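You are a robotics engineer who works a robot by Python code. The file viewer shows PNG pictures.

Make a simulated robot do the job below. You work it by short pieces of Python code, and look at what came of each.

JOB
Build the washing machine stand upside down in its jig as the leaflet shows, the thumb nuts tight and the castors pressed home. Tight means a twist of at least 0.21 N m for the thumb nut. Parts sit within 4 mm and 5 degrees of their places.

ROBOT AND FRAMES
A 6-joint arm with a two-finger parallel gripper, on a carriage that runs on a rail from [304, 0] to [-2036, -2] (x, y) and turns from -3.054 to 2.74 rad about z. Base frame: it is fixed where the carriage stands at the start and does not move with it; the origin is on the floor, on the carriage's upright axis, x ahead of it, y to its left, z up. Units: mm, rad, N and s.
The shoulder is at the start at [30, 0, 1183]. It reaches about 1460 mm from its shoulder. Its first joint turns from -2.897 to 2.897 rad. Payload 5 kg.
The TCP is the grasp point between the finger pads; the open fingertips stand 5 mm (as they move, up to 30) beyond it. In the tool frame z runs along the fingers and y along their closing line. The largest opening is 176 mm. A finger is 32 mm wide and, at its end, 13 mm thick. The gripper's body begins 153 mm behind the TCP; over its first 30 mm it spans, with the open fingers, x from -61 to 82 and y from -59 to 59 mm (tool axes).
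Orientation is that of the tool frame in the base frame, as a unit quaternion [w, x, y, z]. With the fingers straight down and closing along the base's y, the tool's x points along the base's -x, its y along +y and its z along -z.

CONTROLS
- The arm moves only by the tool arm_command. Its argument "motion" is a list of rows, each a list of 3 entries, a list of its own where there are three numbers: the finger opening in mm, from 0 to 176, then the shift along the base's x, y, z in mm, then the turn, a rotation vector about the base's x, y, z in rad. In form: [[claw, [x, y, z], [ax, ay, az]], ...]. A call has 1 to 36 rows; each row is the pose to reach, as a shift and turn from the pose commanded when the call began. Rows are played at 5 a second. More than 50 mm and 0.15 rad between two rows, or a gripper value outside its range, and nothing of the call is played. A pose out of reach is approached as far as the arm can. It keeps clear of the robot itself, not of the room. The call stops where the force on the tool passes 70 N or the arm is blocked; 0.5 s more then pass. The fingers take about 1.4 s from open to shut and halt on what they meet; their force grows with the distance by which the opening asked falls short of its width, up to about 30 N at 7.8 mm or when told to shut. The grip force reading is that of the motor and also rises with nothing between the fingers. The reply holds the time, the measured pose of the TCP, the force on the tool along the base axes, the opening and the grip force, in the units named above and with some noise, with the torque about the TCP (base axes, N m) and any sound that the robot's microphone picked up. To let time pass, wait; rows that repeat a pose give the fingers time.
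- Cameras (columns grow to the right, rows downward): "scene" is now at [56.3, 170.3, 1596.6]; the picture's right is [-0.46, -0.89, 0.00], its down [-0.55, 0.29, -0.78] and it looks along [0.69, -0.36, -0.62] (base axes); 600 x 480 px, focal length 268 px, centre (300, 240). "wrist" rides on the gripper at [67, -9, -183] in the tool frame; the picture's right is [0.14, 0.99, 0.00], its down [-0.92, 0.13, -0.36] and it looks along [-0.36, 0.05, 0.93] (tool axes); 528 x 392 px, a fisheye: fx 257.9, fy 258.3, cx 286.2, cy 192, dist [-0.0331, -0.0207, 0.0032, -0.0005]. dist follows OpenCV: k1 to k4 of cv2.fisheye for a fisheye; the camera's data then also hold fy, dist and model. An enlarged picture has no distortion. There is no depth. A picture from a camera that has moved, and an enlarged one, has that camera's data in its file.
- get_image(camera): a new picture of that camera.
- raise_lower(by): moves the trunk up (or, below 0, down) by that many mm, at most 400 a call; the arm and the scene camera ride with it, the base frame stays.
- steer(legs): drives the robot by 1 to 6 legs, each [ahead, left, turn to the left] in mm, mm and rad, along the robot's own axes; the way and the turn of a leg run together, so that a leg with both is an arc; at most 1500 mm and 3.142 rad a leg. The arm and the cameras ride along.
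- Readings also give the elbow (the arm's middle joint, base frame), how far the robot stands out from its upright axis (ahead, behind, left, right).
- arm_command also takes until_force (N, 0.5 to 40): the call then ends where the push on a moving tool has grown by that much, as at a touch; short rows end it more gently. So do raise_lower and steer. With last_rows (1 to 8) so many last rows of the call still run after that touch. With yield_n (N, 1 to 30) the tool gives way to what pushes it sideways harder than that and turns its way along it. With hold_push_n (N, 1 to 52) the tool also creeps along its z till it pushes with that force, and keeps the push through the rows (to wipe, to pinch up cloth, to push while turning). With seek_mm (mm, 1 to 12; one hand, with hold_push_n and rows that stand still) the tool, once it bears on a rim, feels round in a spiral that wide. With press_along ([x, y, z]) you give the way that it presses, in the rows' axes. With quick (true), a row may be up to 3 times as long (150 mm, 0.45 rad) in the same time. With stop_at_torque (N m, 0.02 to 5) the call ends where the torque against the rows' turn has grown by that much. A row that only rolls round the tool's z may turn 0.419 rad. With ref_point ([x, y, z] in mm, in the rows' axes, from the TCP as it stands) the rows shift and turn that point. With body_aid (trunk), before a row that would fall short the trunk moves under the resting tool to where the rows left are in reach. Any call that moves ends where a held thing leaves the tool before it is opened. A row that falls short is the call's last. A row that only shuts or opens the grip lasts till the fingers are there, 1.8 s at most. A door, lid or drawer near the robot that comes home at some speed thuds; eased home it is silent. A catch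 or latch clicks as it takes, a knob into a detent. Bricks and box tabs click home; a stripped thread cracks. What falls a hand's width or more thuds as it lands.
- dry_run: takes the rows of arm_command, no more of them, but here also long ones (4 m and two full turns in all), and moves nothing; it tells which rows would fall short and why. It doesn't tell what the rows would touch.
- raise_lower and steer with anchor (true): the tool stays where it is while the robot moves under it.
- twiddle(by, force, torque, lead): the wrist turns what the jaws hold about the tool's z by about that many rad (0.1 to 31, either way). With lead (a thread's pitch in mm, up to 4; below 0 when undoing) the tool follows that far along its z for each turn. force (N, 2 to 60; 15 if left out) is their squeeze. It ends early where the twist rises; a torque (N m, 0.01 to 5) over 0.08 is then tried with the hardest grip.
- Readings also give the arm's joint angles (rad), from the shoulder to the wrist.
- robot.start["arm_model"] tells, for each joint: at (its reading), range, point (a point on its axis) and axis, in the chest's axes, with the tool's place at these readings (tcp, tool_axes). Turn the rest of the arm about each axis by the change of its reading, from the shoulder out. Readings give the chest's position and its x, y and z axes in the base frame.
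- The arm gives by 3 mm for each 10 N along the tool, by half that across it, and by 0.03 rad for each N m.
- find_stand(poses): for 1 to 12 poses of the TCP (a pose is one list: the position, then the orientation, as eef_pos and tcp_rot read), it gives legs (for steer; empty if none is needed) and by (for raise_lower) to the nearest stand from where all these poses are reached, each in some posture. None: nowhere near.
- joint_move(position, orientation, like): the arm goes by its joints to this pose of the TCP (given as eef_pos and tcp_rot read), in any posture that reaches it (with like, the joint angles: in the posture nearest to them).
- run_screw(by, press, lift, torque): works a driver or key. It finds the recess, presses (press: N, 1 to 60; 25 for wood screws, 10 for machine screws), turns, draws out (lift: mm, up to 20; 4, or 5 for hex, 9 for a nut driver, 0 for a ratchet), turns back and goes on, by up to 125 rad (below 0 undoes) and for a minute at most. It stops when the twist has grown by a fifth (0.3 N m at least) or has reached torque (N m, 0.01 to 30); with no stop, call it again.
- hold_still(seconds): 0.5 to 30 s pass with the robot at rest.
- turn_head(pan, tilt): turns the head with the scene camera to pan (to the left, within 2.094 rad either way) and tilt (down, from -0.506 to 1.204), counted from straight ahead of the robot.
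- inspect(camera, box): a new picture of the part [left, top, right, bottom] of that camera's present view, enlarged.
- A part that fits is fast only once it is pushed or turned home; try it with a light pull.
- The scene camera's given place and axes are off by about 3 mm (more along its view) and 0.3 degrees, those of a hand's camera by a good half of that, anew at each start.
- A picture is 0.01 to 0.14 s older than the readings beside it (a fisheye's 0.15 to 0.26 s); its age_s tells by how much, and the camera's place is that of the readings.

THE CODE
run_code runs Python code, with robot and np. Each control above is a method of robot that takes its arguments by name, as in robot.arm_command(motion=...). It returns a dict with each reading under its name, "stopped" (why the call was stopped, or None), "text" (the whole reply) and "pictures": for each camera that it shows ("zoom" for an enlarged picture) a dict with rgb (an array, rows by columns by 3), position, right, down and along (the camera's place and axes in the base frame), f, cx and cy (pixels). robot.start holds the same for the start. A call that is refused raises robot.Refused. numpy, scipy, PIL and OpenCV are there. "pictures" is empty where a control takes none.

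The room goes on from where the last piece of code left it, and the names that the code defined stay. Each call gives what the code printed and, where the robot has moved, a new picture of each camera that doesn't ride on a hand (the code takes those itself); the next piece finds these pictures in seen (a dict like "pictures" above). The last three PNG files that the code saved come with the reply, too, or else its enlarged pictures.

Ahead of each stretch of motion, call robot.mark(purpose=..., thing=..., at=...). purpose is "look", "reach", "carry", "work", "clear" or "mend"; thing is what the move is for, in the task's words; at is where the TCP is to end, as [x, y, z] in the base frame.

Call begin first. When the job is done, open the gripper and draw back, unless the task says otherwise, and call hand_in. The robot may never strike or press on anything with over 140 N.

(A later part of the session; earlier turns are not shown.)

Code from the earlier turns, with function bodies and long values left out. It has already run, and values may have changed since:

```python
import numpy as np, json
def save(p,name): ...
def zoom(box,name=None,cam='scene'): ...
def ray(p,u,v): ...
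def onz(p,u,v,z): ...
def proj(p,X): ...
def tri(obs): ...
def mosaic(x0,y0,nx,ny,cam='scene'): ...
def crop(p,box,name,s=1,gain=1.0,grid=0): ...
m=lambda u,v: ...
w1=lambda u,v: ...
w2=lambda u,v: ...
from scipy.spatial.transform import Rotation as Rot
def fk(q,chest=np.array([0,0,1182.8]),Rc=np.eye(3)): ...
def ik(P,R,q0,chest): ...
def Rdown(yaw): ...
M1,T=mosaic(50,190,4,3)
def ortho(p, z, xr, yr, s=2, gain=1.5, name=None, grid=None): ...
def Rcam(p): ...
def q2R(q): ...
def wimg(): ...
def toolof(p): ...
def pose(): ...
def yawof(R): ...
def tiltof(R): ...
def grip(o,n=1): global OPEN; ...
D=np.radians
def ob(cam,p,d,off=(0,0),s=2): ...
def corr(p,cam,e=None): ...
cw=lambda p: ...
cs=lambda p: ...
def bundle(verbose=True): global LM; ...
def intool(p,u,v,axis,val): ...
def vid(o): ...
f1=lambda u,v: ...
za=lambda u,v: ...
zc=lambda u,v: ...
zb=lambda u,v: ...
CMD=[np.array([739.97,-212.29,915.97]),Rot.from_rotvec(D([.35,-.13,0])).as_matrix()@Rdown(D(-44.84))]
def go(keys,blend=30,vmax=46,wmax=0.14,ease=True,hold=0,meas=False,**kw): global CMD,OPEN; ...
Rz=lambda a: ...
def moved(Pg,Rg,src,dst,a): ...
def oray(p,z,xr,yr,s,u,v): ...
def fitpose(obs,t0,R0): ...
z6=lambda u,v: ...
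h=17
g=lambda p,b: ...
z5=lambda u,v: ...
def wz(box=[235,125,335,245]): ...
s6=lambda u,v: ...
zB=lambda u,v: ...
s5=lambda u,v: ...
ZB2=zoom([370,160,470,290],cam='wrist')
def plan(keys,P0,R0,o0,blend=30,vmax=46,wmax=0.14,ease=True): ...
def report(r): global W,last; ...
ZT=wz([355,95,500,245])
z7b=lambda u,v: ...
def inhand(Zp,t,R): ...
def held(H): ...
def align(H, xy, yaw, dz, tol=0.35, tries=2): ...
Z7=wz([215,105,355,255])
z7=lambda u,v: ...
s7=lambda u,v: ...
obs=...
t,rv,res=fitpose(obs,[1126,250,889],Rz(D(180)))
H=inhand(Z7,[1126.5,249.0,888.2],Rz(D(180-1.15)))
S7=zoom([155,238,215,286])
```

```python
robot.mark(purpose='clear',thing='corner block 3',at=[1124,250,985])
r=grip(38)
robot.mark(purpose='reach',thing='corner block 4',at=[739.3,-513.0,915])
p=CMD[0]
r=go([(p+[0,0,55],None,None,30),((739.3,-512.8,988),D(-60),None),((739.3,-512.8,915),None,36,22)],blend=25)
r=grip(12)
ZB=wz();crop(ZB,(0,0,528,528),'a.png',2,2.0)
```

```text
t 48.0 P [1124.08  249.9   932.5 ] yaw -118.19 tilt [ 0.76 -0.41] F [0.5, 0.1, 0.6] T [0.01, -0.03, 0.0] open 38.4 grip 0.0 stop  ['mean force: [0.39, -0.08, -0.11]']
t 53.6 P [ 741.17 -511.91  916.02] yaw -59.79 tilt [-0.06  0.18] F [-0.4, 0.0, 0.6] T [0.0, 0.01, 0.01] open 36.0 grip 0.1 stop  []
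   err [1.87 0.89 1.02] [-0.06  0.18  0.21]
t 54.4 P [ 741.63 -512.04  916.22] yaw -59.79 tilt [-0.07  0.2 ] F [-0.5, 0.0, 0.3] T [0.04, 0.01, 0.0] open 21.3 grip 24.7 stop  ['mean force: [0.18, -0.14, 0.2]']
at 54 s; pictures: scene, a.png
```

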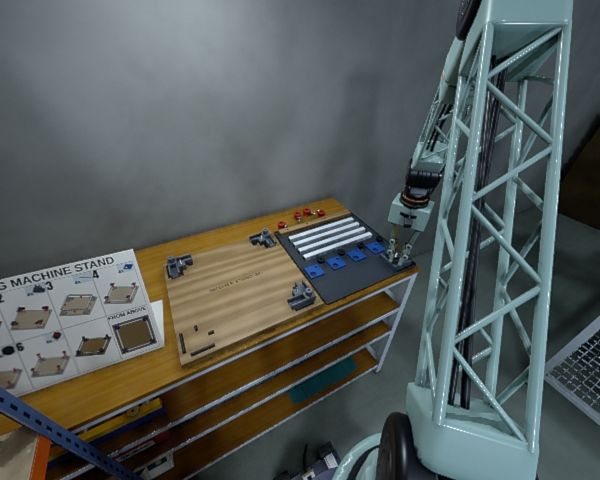

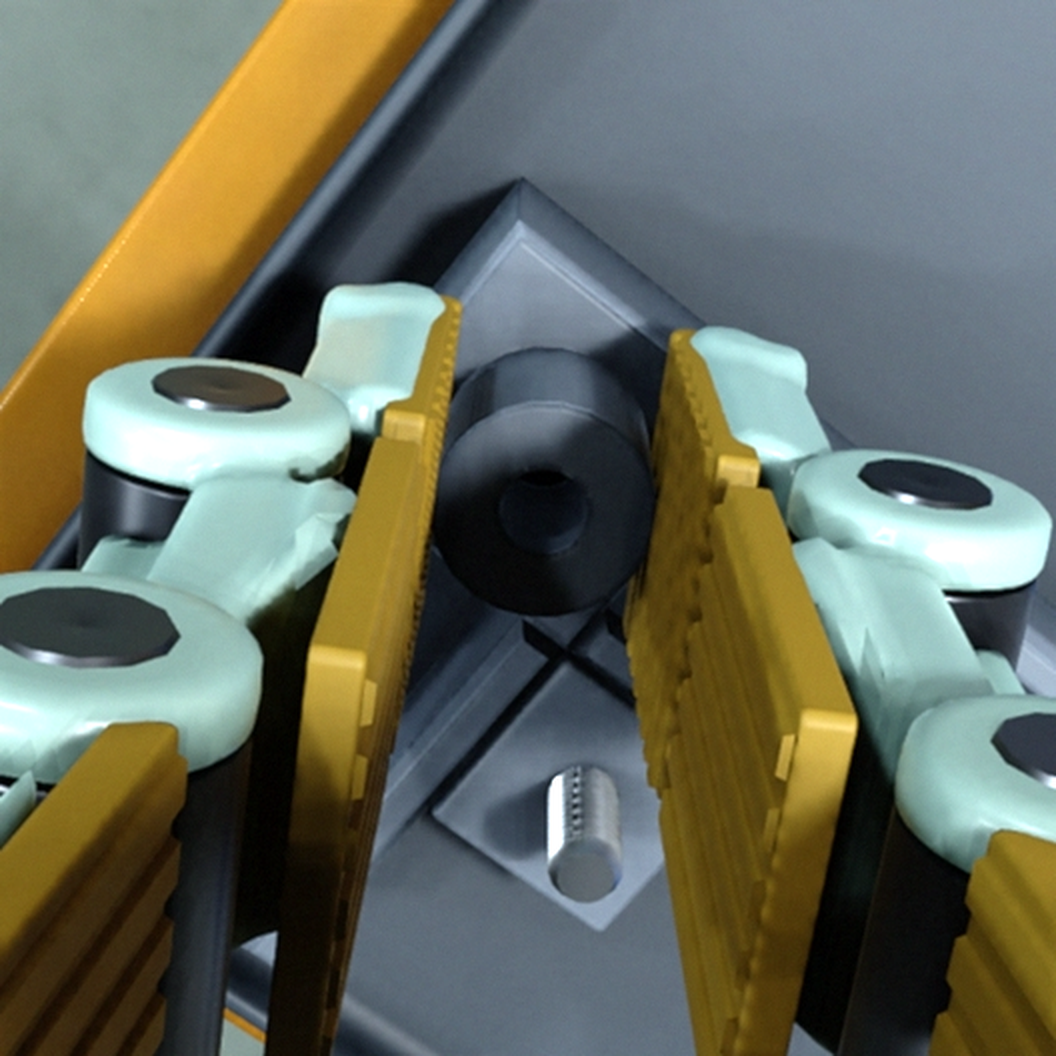

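```python
M2,_=mosaic(150,190,3,2)
Pg,Rg=toolof(ZB);c=cw(ZB);src=onz(c,543/2,509/2,901);k=onz(c,522/2,177/2,856.5);s_=onz(c,584/2,873/2,899.3)
yw=np.arctan2(*(s_-k)[1::-1])-D(45);print(src,k,s_,np.degrees(yw))
H=inhand(ZB,src-[0,0,44.5],Rz(yw))
Pp,Rp=moved(Pg,Rg,src,[745.7,250.4,920],D(-90)-yw);print(Pp)
robot.mark(purpose='carry',thing='corner block 4',at=Pp.round().tolist())
r=go([(CMD[0]+[0,0,90],None,None,30),(Pp+[0,0,70],Rp,None),(Pp+[0,0,14],None,None,15)],blend=25,hold=2)
Z7=wz([215,105,355,255]);crop(Z7,(0,0,528,528),'b.png',2,2.0)
S7=zoom([170,312,230,360]);crop(S7,(0,0,600,480),'c.png',2,1.8);print(held(H)[0])
```

```text
[ 741.45 -511.85  901.  ] [ 724.99 -494.84  856.5 ] [ 769.75 -540.9   899.3 ] -90.817403232232
[745.88 250.2  935.22]
t 59.9 P [748.61 251.64 951.02] yaw -59.08 tilt [-0.11  0.26] F [0.0, -0.3, 0.0] T [0.02, 0.01, 0.01] open 21.3 grip 24.9 stop  ['mean force: [0.2, 0.33, -1.1]']
   err [2.72 1.44 1.79] [-0.04  0.06 -0.1 ]
[748.36 251.79 891.29]
at 60 s; pictures: scene, b.png, c.png
```

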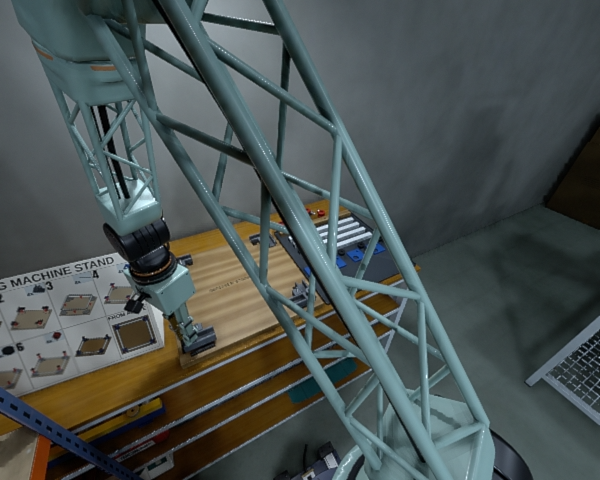

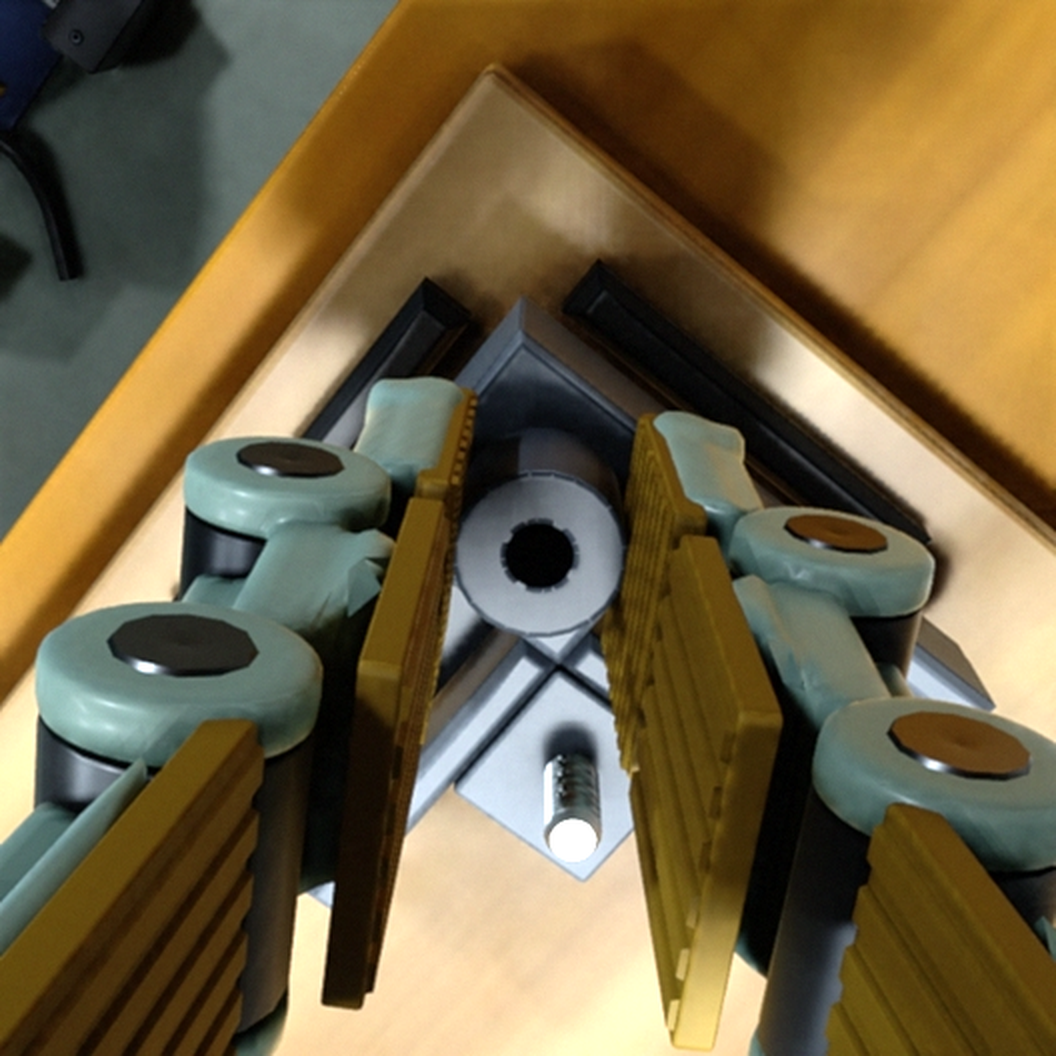

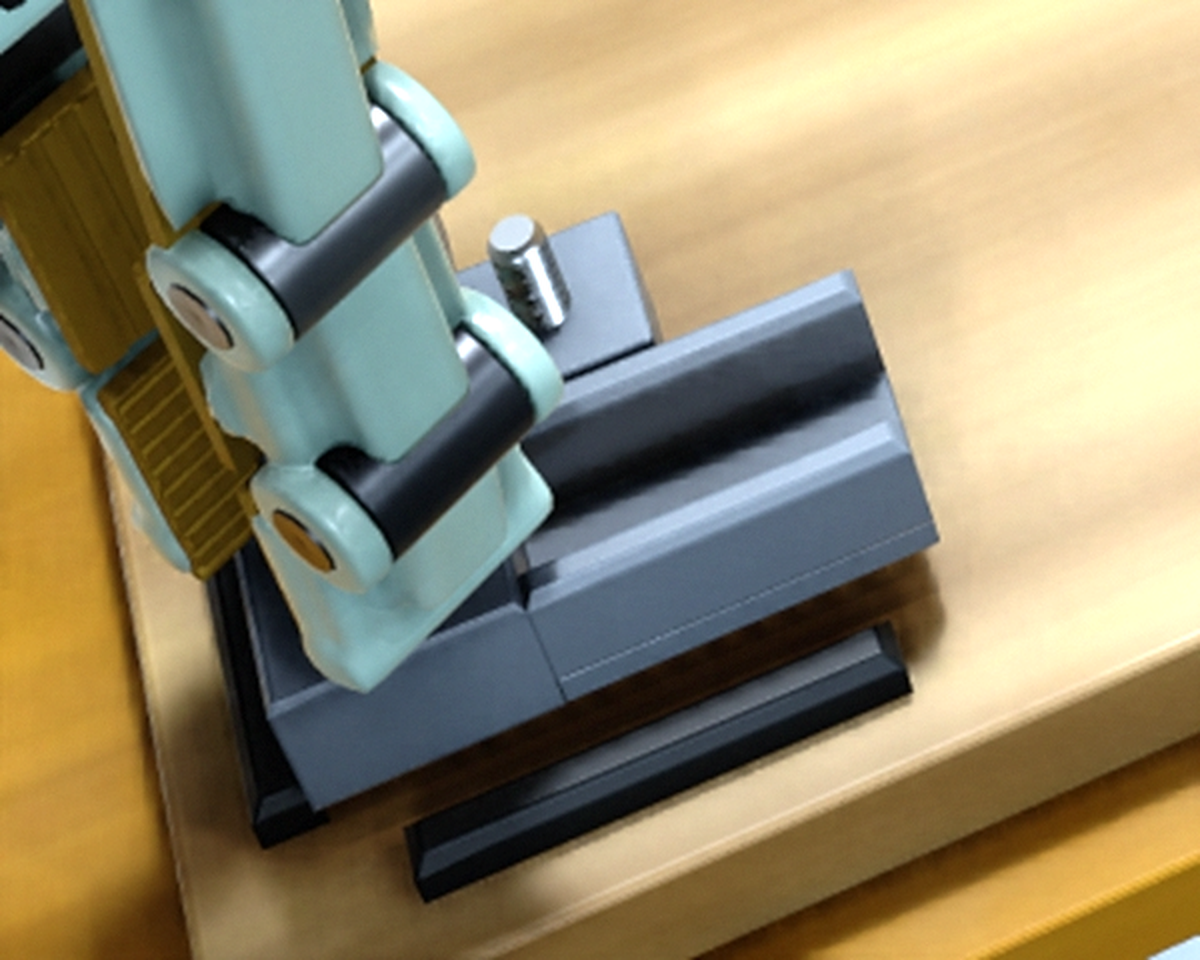

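```python
z7=lambda u,v:(cw(Z7),u/2,v/2);s7=lambda u,v:(cs(S7),u/2,v/2)
obs=[((0,0,44.3),z7(540,555)),((29,29,42.4),z7(573,840)),((29,29,42.4),s7(513,234)),((-h,-h,0),z7(523,297)),((-h,-h,0),s7(316,811)),((69.5,-h,0),s7(940,540)),((-h,69.5,0),z7(960,645))]
t,rv,res=fitpose(obs,[748,251,891],Rz(D(-90)));print(t,rv,res)
print('wrist guides',[onz(*z7(u,v),879.5) for u,v in [(473,317),(427,277),(562,307),(601,259),(931,537)]])
print('scene guides base',[onz(*s7(u,v),875.5) for u,v in [(425,903),(913,691),(263,849),(329,822)]],'piece',[onz(*s7(u,v),t[2]) for u,v in [(316,811),(940,540)]])
print('stud',tri([z7(573,840),s7(513,234)]))
```

```text
[749.17 251.05 888.45] [ 0.11 -0.18  0.42] [-0.13 -0.26  0.05 -0.84  0.54  0.17 -0.08 -0.05 -0.14 -1.03 -0.28 -0.34 -0.24 -0.2 ]
wrist guides [array([729.14, 259.49, 879.5 ]), array([720.11, 259.88, 879.5 ]), array([738.59, 269.08, 879.5 ]), array([738.57, 278.25, 879.5 ]), array([806.76, 277.54, 879.5 ])]
scene guides base [array([719.02, 258.65, 875.5 ]), array([719.17, 190.87, 875.5 ]), array([737.65, 277.27, 875.5 ]), array([737.5 , 268.42, 875.5 ])] piece [array([731.02, 267.98, 888.45]), array([732.11, 181.29, 888.45])]
stud (array([778.03, 222.28, 932.1 ]), [0.4, 0.4])
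at 60 s; pictures: none, as the robot has not moved
```

```python
H=inhand(Z7,[748.7,251.7,890.0],Rz(D(-90+0.35)))
align(H,(746.6,251.4),D(-89.95),-4,tol=0.55)
r=go([(CMD[0]+[0,0,-14],None,None)],vmax=3,ease=False,until_force=4);print(held(H)[0])
S7=zoom([170,312,230,360]);crop(S7,(0,0,600,480),'c.png',1.5,1.8)
```

```text
held [748.7 251.7 890. ] err [-2.1 -0.3] -0.29999999999998134
t 60.6 P [745.61 250.87 945.73] yaw -58.96 tilt [-0.1   0.35] F [0.5, 0.5, 0.0] T [0.03, -0.01, 0.02] open 21.3 grip 24.3 stop  []
   err [1.83 0.97 0.51] [-0.03  0.16  0.32]
  held [745.61 250.95 884.72] err [0.99 0.45] -0.4174974869922843
t 61.1 P [746.07 251.39 946.06] yaw -59.58 tilt [-0.17  0.28] F [-0.7, -0.2, 0.2] T [0.02, 0.0, 0.0] open 21.3 grip 24.5 stop  []
   err [1.29 1.03 1.34] [-0.1   0.08  0.11]
  held [746.14 251.38 885.04] err [0.46 0.02]
t 62.6 P [747.52 250.12 936.57] yaw -59.60 tilt [-0.19  0.29] F [-1.5, 0.6, 0.6] T [-0.01, 0.02, -0.03] open 21.3 grip 25.1 stop stopped in row 5: the force on the tool changed by as much as was asked; the commanded pos []
   err [0. 0. 0.] [0. 0. 0.]
[747.59 250.1  875.55]
at 63 s; pictures: scene, c.png
```

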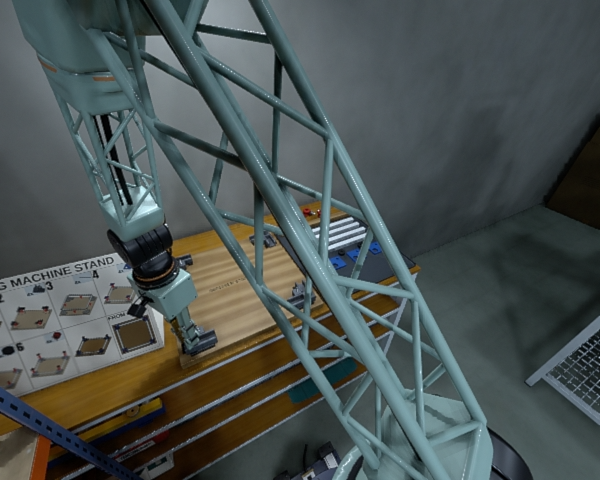

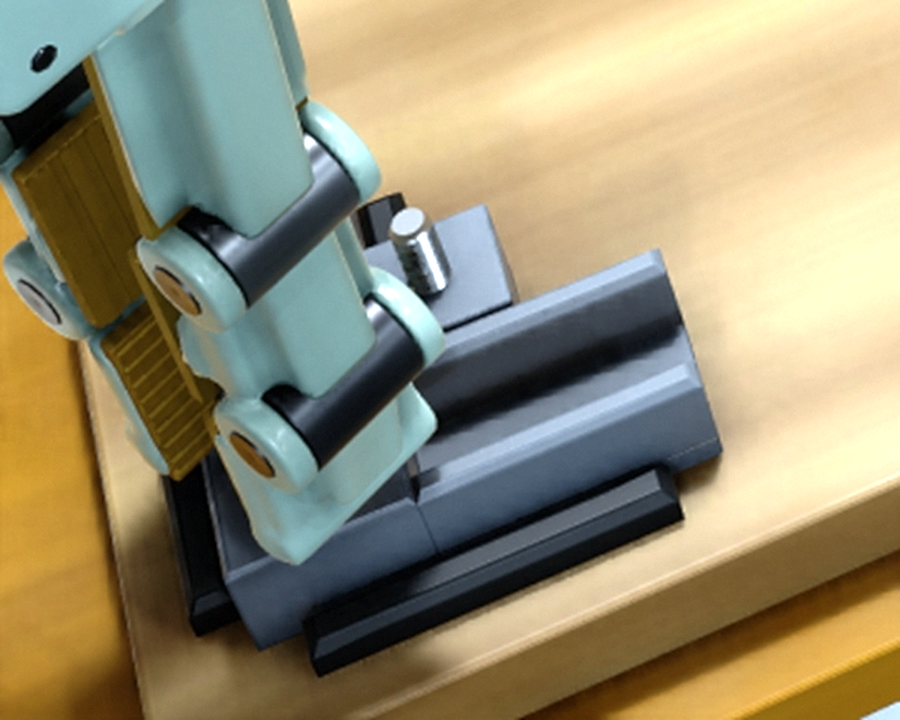

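```python
zt=lambda u,v:(cw(ZT),u/2,v/2);zb2=lambda u,v:(cw(ZB2),u/2,v/2)
print('tube1 end top corners',tri([zt(484,696),zb2(604,668)]),tri([zt(432,657),zb2(647,738)]))
ortho(cs(M1),876,(920,1260),(-600,-170),3,1.2,'a.png',20)
ortho(cw(ZT),876,(920,1110),(-340,-190),6,1.2,'b.png',10)
```

```text
tube1 end top corners (array([ 933.09, -220.24,  874.13]), [0.7, 0.7]) (array([ 952.79, -219.36,  873.33]), [0.2, 0.2])
at 63 s; pictures: a.png, b.png
```

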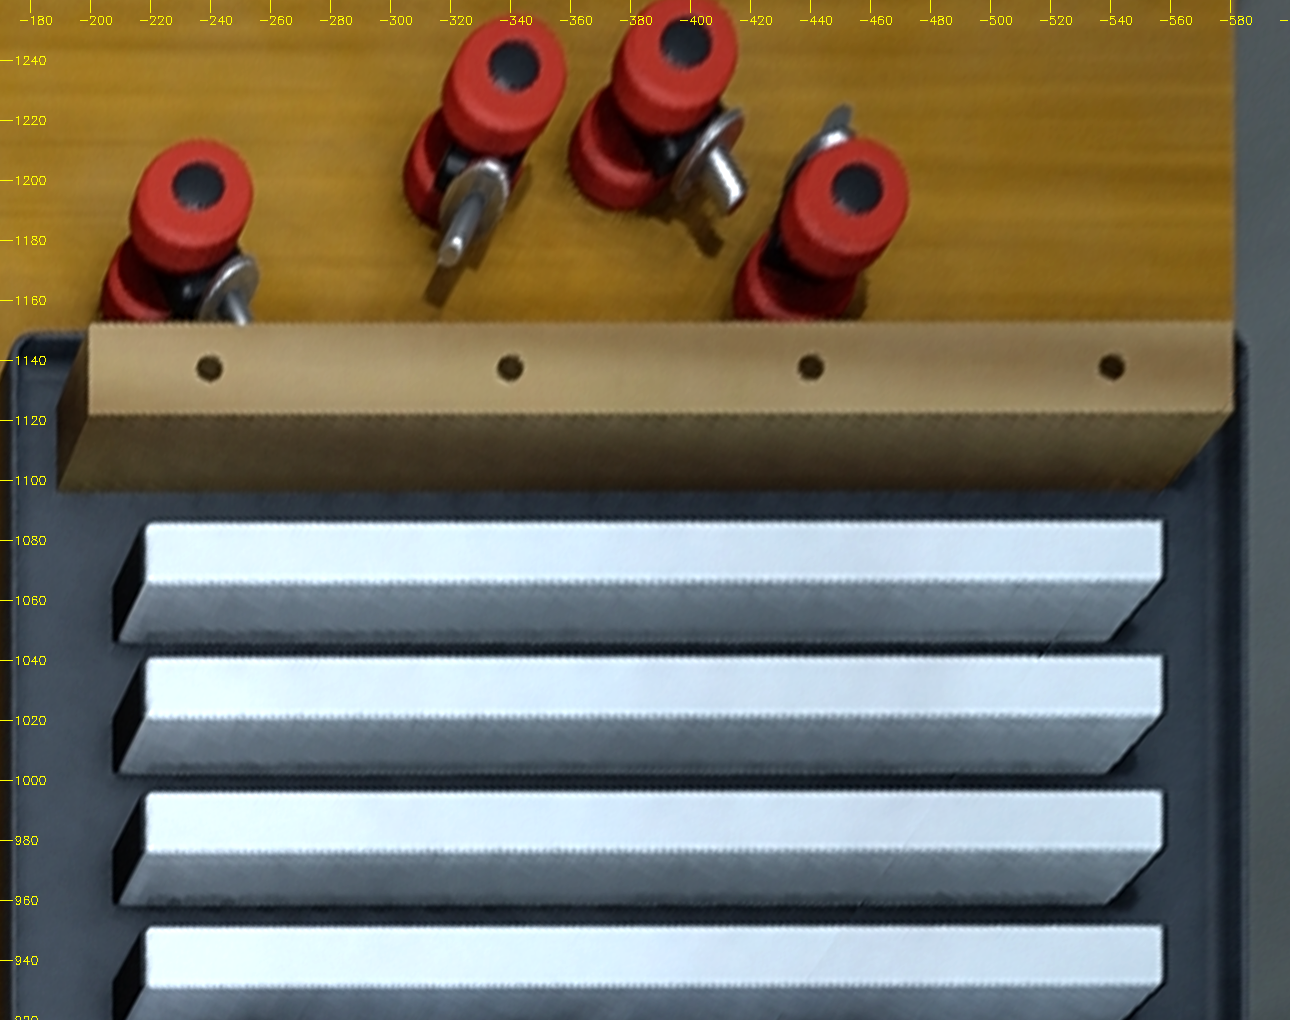

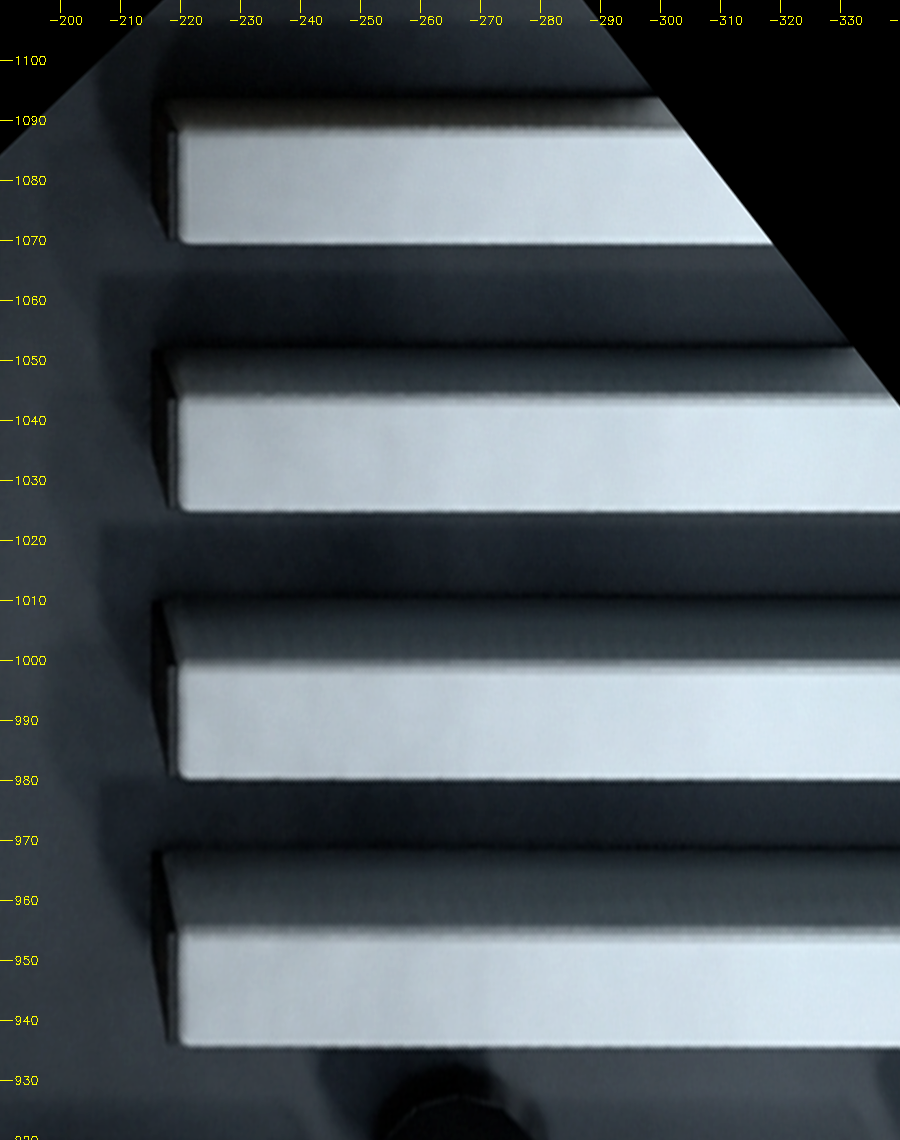

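```python
robot.mark(purpose='clear',thing='corner block 4',at=[747,250,990])
r=grip(38)
robot.mark(purpose='reach',thing='tube 1',at=[944,-397,890])
p=CMD[0]
r=go([(p+[0,0,55],None,None,30),((944,-397,975),D(-90),29),((944,-397,914),None,None,22)],blend=25,hold=2)
crop(W,(0,0,528,392),'a.png',1.5)
Z8=wz([215,105,355,255]);crop(Z8,(0,0,528,528),'b.png',2,1.3)
M3,_=mosaic(150,205,2,2);crop(M3,(0,100,1100,960),'c.png',1.2,1.5)
```

```text
t 63.2 P [747.53 250.13 936.47] yaw -59.60 tilt [-0.19  0.29] F [0.7, 0.4, -0.6] T [0.01, 0.0, 0.0] open 37.6 grip 0.1 stop  ['mean force: [-0.11, 0.17, 0.32]']
t 67.9 P [ 943.45 -395.99  912.45] yaw -90.04 tilt [ 0.13 -0.03] F [-0.2, 0.0, -0.3] T [0.0, -0.02, -0.01] open 29.4 grip 0.0 stop  ['mean force: [0.39, -0.5, 0.01]']
   err [-0.55  1.01 -1.55] [ 0.13 -0.03 -0.04]
at 68 s; pictures: scene, a.png, b.png, c.png
```

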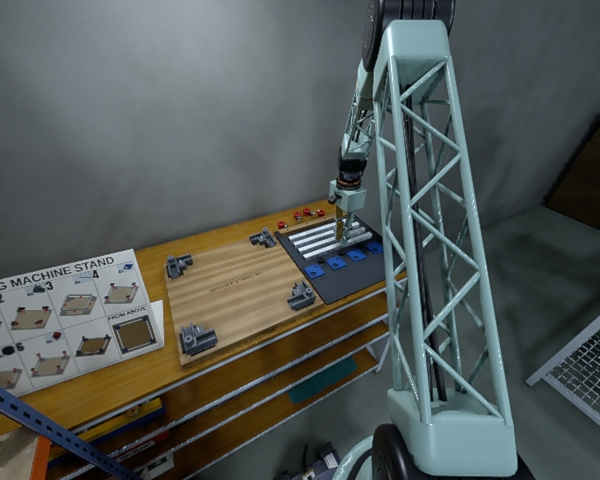

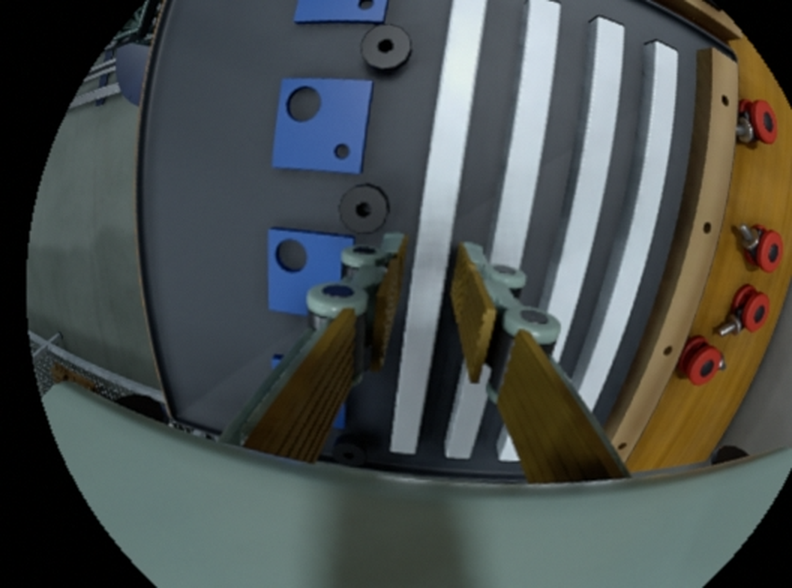

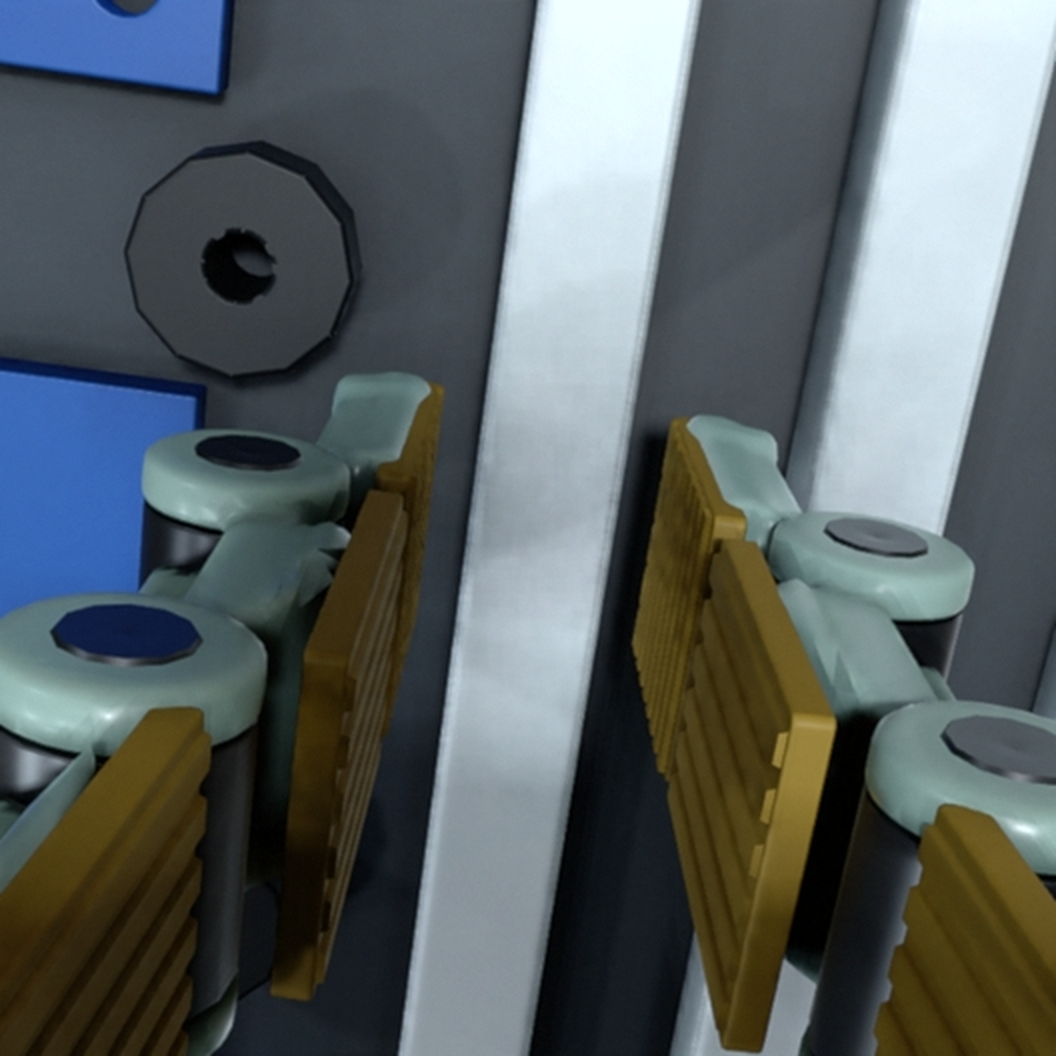

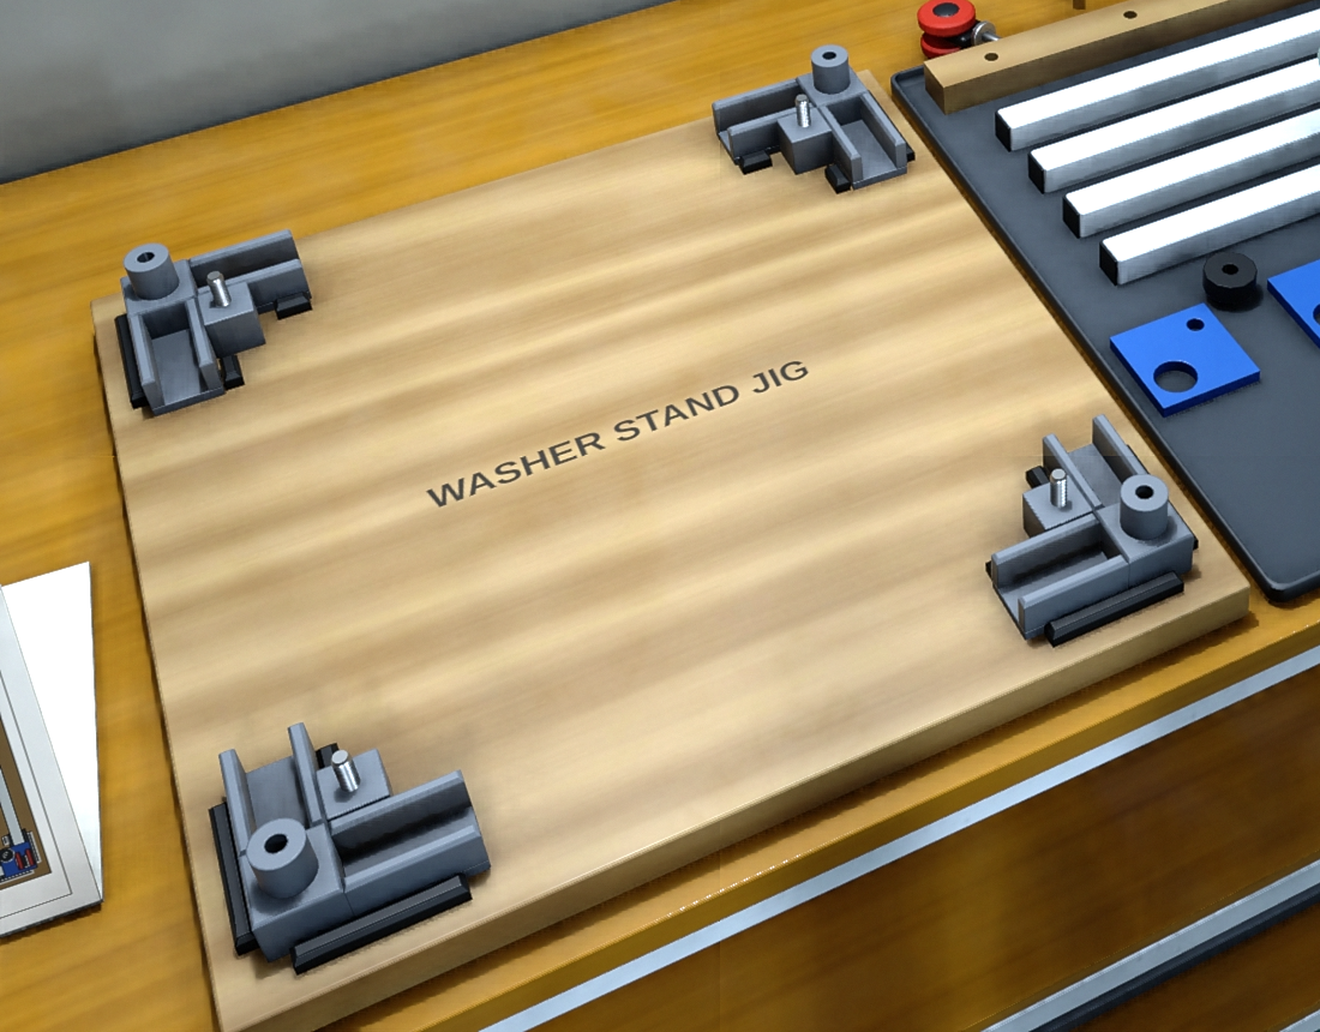

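```python
z8=lambda u,v:(cw(Z8),u/2,v/2)
print([onz(*z8(u,v),874) for u,v in [(538,0),(701,0),(398,1050),(541,1050)]],onz(*z8(239,265),873.5))
Z8e=wz([245,270,365,325]);crop(Z8e,(0,0,528,528),'a.png',2,1.3)
ZC2=wz([445,140,528,265]);crop(ZC2,(0,0,528,528),'b.png',2,1.6)
ZC3=wz([465,50,528,110]);
Z8f=wz([330,0,470,60]);crop(Z8f,(0,0,528,528),'c.png',2,1.2)
```

```text
[array([ 934.45, -332.67,  874.  ]), array([ 954.24, -329.89,  874.  ]), array([ 934.26, -487.3 ,  874.  ]), array([ 956.22, -484.23,  874.  ])] [ 900.55 -370.06  873.5 ]
at 68 s; pictures: a.png, b.png, c.png
```

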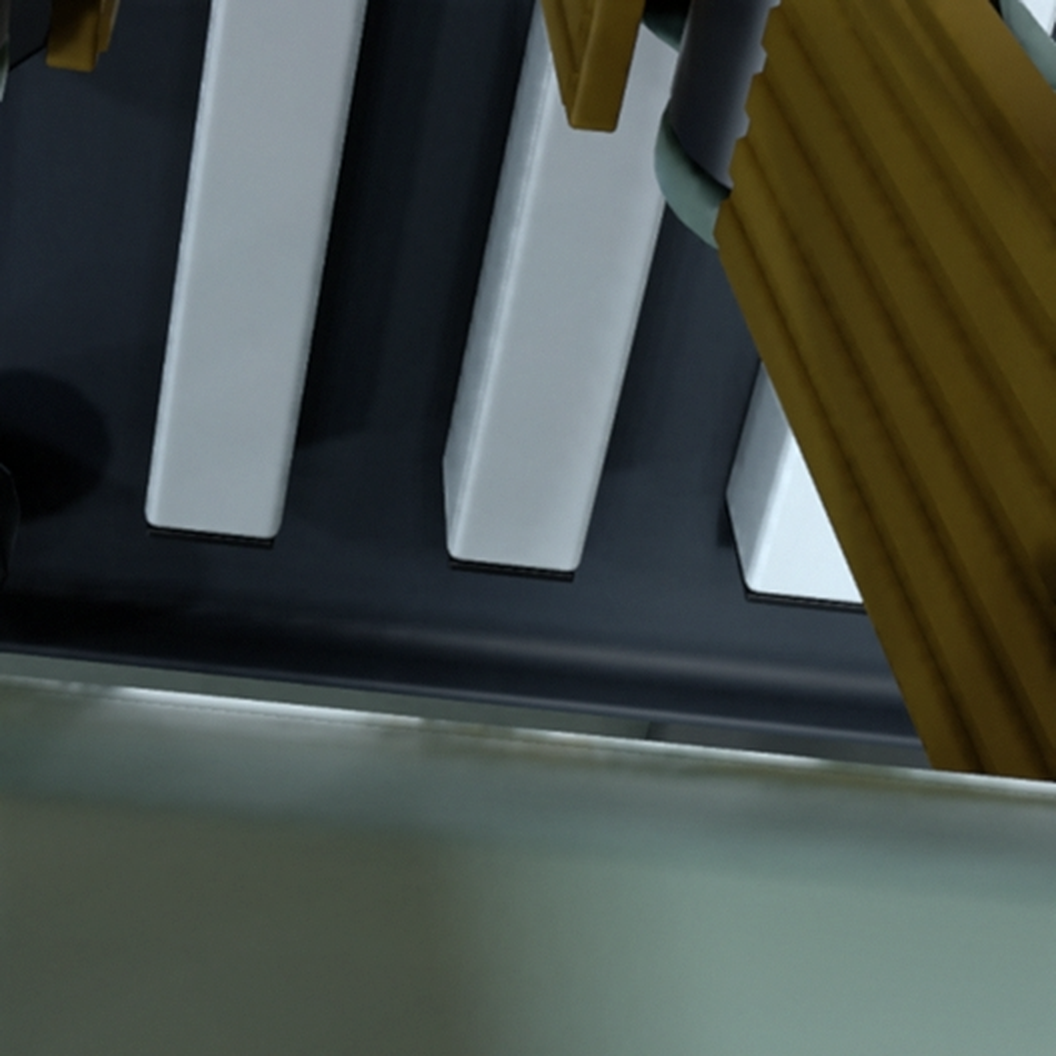

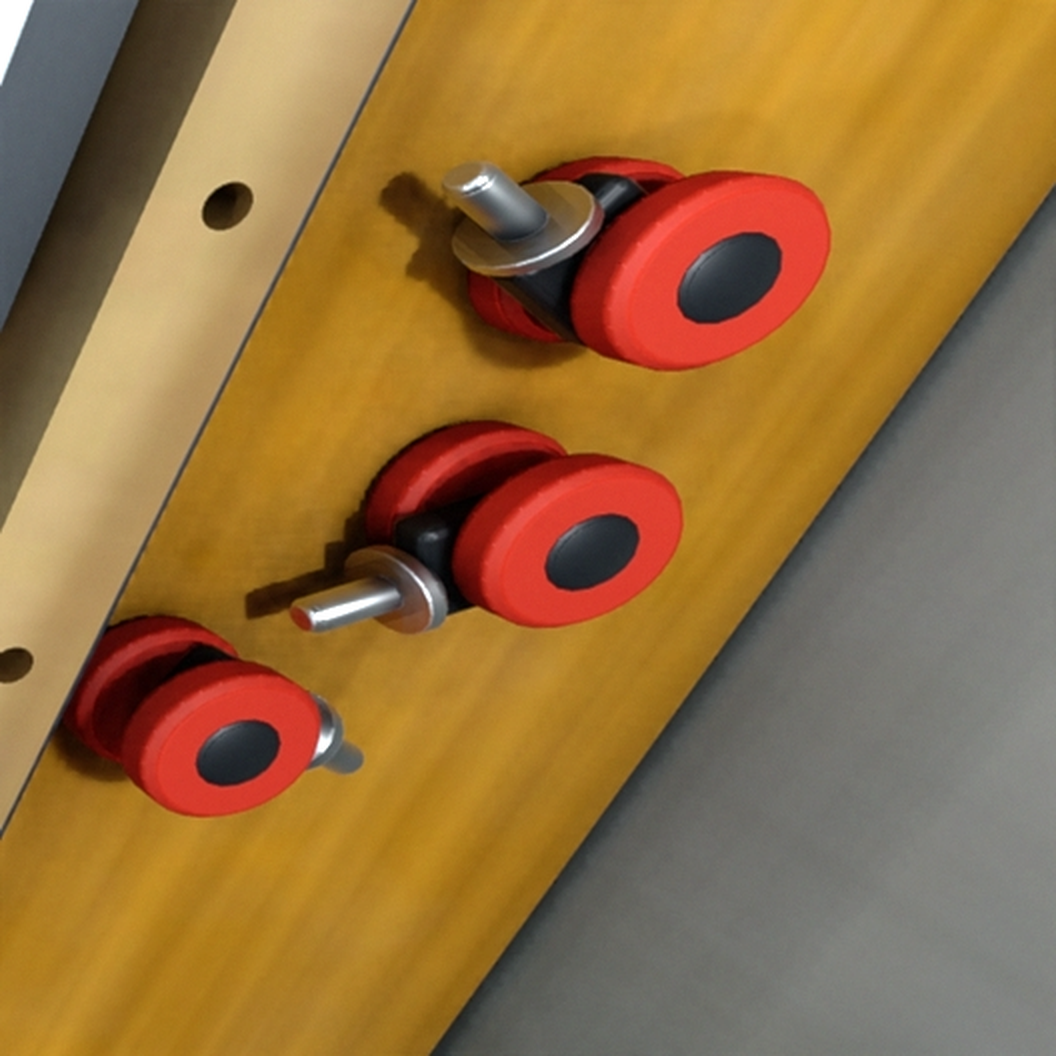

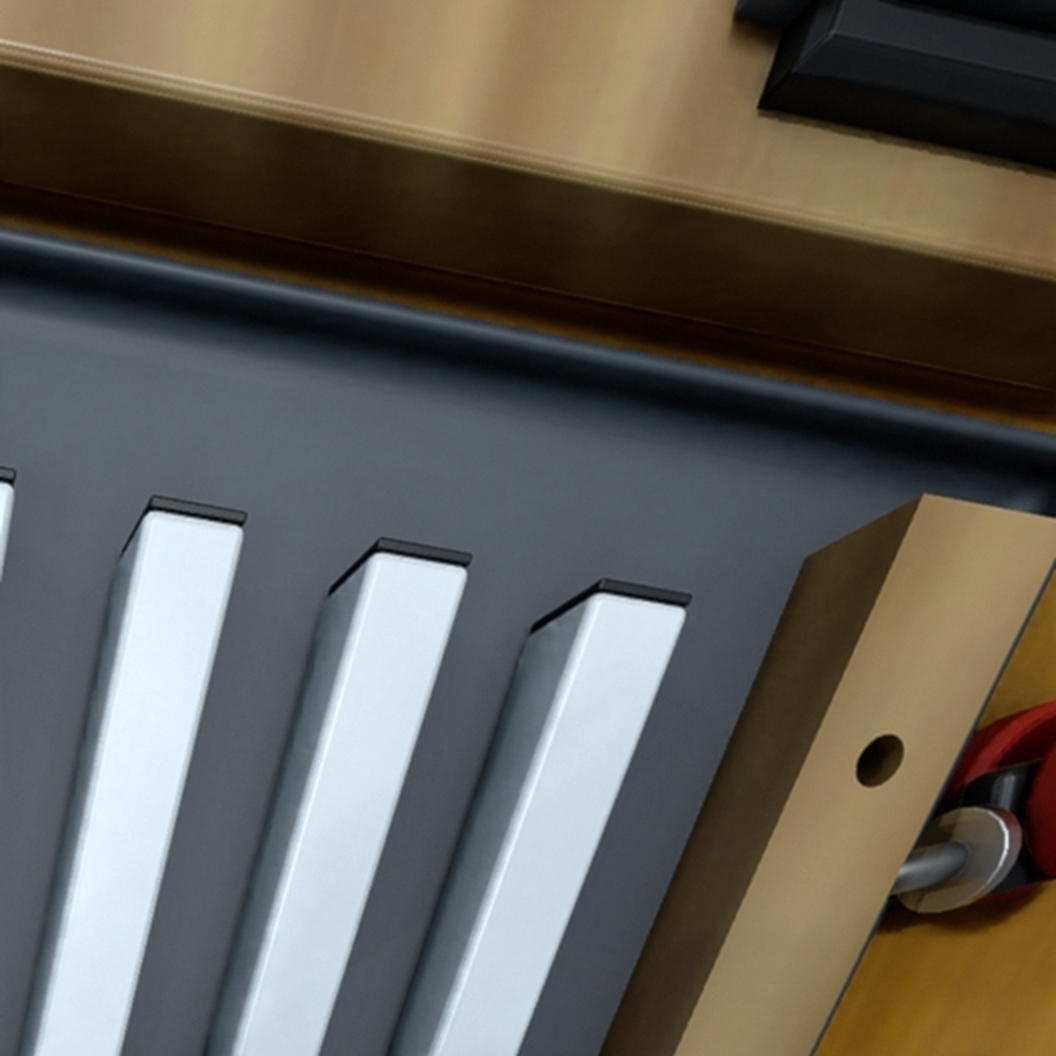

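```python
c=cw(Z8e);print([onz(c,u/2,v/2,874) for u,v in [(146,524),(279,538),(449,556),(582,570)]])
c=cw(Z8f);print([onz(c,u/2,v/2,874) for u,v in [(146,510),(243,527),(373,553),(468,568),(593,592),(688,607)]])
ob('w',Z8f,dict(rk1=(880,760)));ob('w',Z8,dict(nB=(239,265)))
r=go([(CMD[0]+[0.6,0,-22.5],None,None)],vmax=12)
r=grip(10)
Z9=wz([215,105,355,255]);crop(Z9,(0,0,528,528),'b.png',1.5,1.3)
Z9e=wz([245,270,365,325]);crop(Z9e,(0,0,528,528),'a.png',2,1.3)
```

```text
[array([ 934.86, -556.72,  874.  ]), array([ 954.48, -556.69,  874.  ]), array([ 979.75, -556.68,  874.  ]), array([ 999.69, -556.66,  874.  ])]
[array([ 979.46, -219.64,  874.  ]), array([ 998.51, -219.49,  874.  ]), array([1024.54, -219.74,  874.  ]), array([1043.6 , -219.34,  874.  ]), array([1069.25, -219.44,  874.  ]), array([1088.77, -219.04,  874.  ])]
t 69.1 P [ 943.75 -398.02  890.85] yaw -90.10 tilt [0.03 0.1 ] F [0.6, -0.7, 0.4] T [0.05, 0.05, 0.02] open 29.4 grip 0.0 stop  []
   err [-0.85 -1.02 -0.65] [ 0.03  0.1  -0.1 ]
t 69.9 P [ 943.74 -397.96  891.06] yaw -90.10 tilt [0.02 0.11] F [-0.8, 0.2, 0.1] T [0.1, -0.01, -0.03] open 20.1 grip 27.6 stop  ['mean force: [0.43, -0.11, 0.07]']
at 70 s; pictures: scene, b.png, a.png
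```

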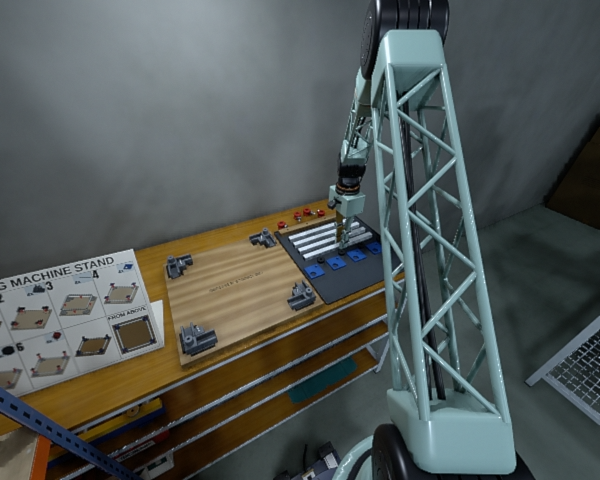

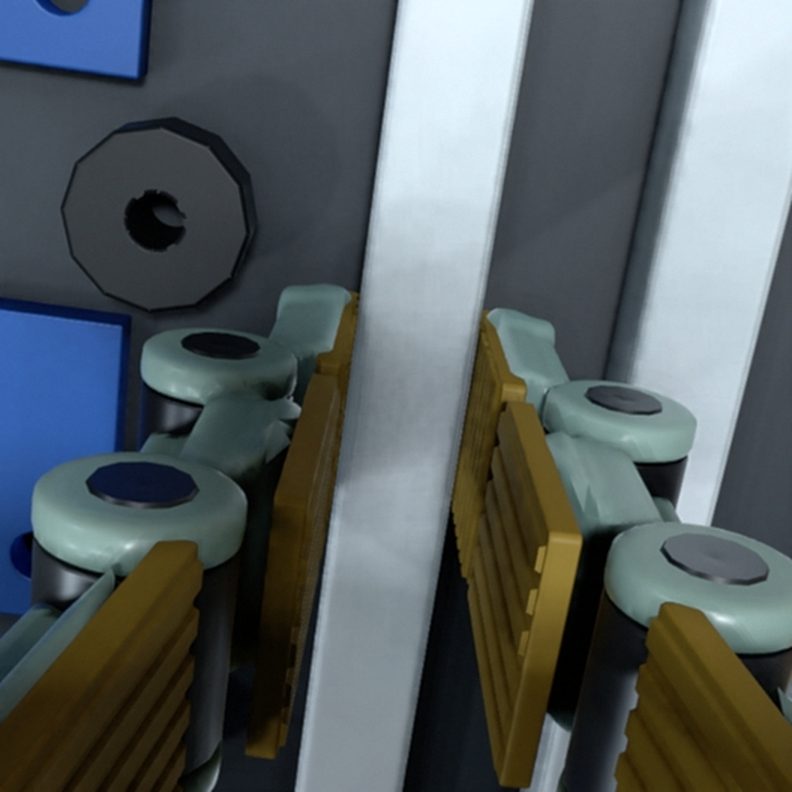

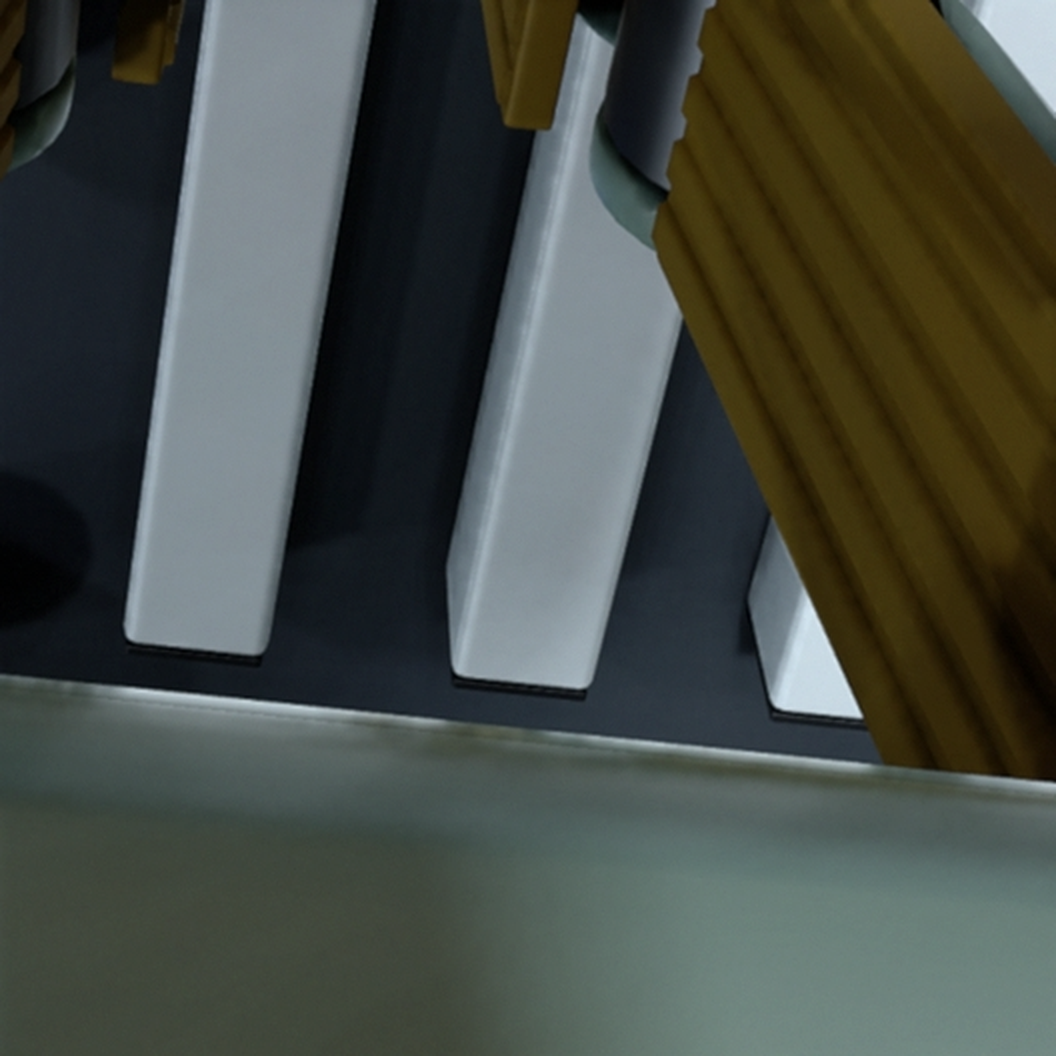

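```python
c=cw(Z9e);e1=(onz(c,124/2,638/2,873.5)+onz(c,268/2,657/2,873.5))/2
c=cw(Z9);a=(onz(c,397/1.5,0,873.5)+onz(c,534/1.5,0,873.5))/2
yw=np.arctan2(*(a-e1)[1::-1]);print(e1,a,np.degrees(yw))
ctr=np.array([e1[0]+(a[0]-e1[0])*(-389.2-e1[1])/(a[1]-e1[1]),-389.2,854]);print(ctr)
Pg,Rg=toolof(Z9);H=inhand(Z9,ctr,Rz(yw))
Pp,Rp=moved(Pg,Rg,ctr,[746.9,60.3,879.5],D(90)-yw);print(Pp)
robot.mark(purpose='carry',thing='tube 1',at=Pp.round().tolist())
r=go([(CMD[0]+[0,0,100],None,None,30),(Pp+[0,0,75],Rp,None),(Pp+[0,0,27],None,None,15)],blend=25,hold=2)
print(held(H)[0]);crop(W,(0,0,528,392),'a.png',2)
S7=zoom([170,270,330,370]);crop(S7,(0,0,600,480),'c.png',2,1.8)
```

```text
[ 943.79 -558.49  873.5 ] [ 943.76 -332.95  873.5 ] 90.00872633896383
[ 943.77 -389.2   854.  ]
[746.87  51.54 916.56]
t 74.2 P [744.39  50.76 943.17] yaw -90.14 tilt [-0.07  0.05] F [0.1, 0.1, -2.4] T [0.0, 0.02, -0.01] open 20.1 grip 27.6 stop  ['mean force: [0.08, -0.42, -1.86]']
   err [-2.48 -0.78 -0.39] [-0.09 -0.06 -0.02]
[744.46  59.47 906.1 ]
at 74 s; pictures: scene, a.png, c.png
```

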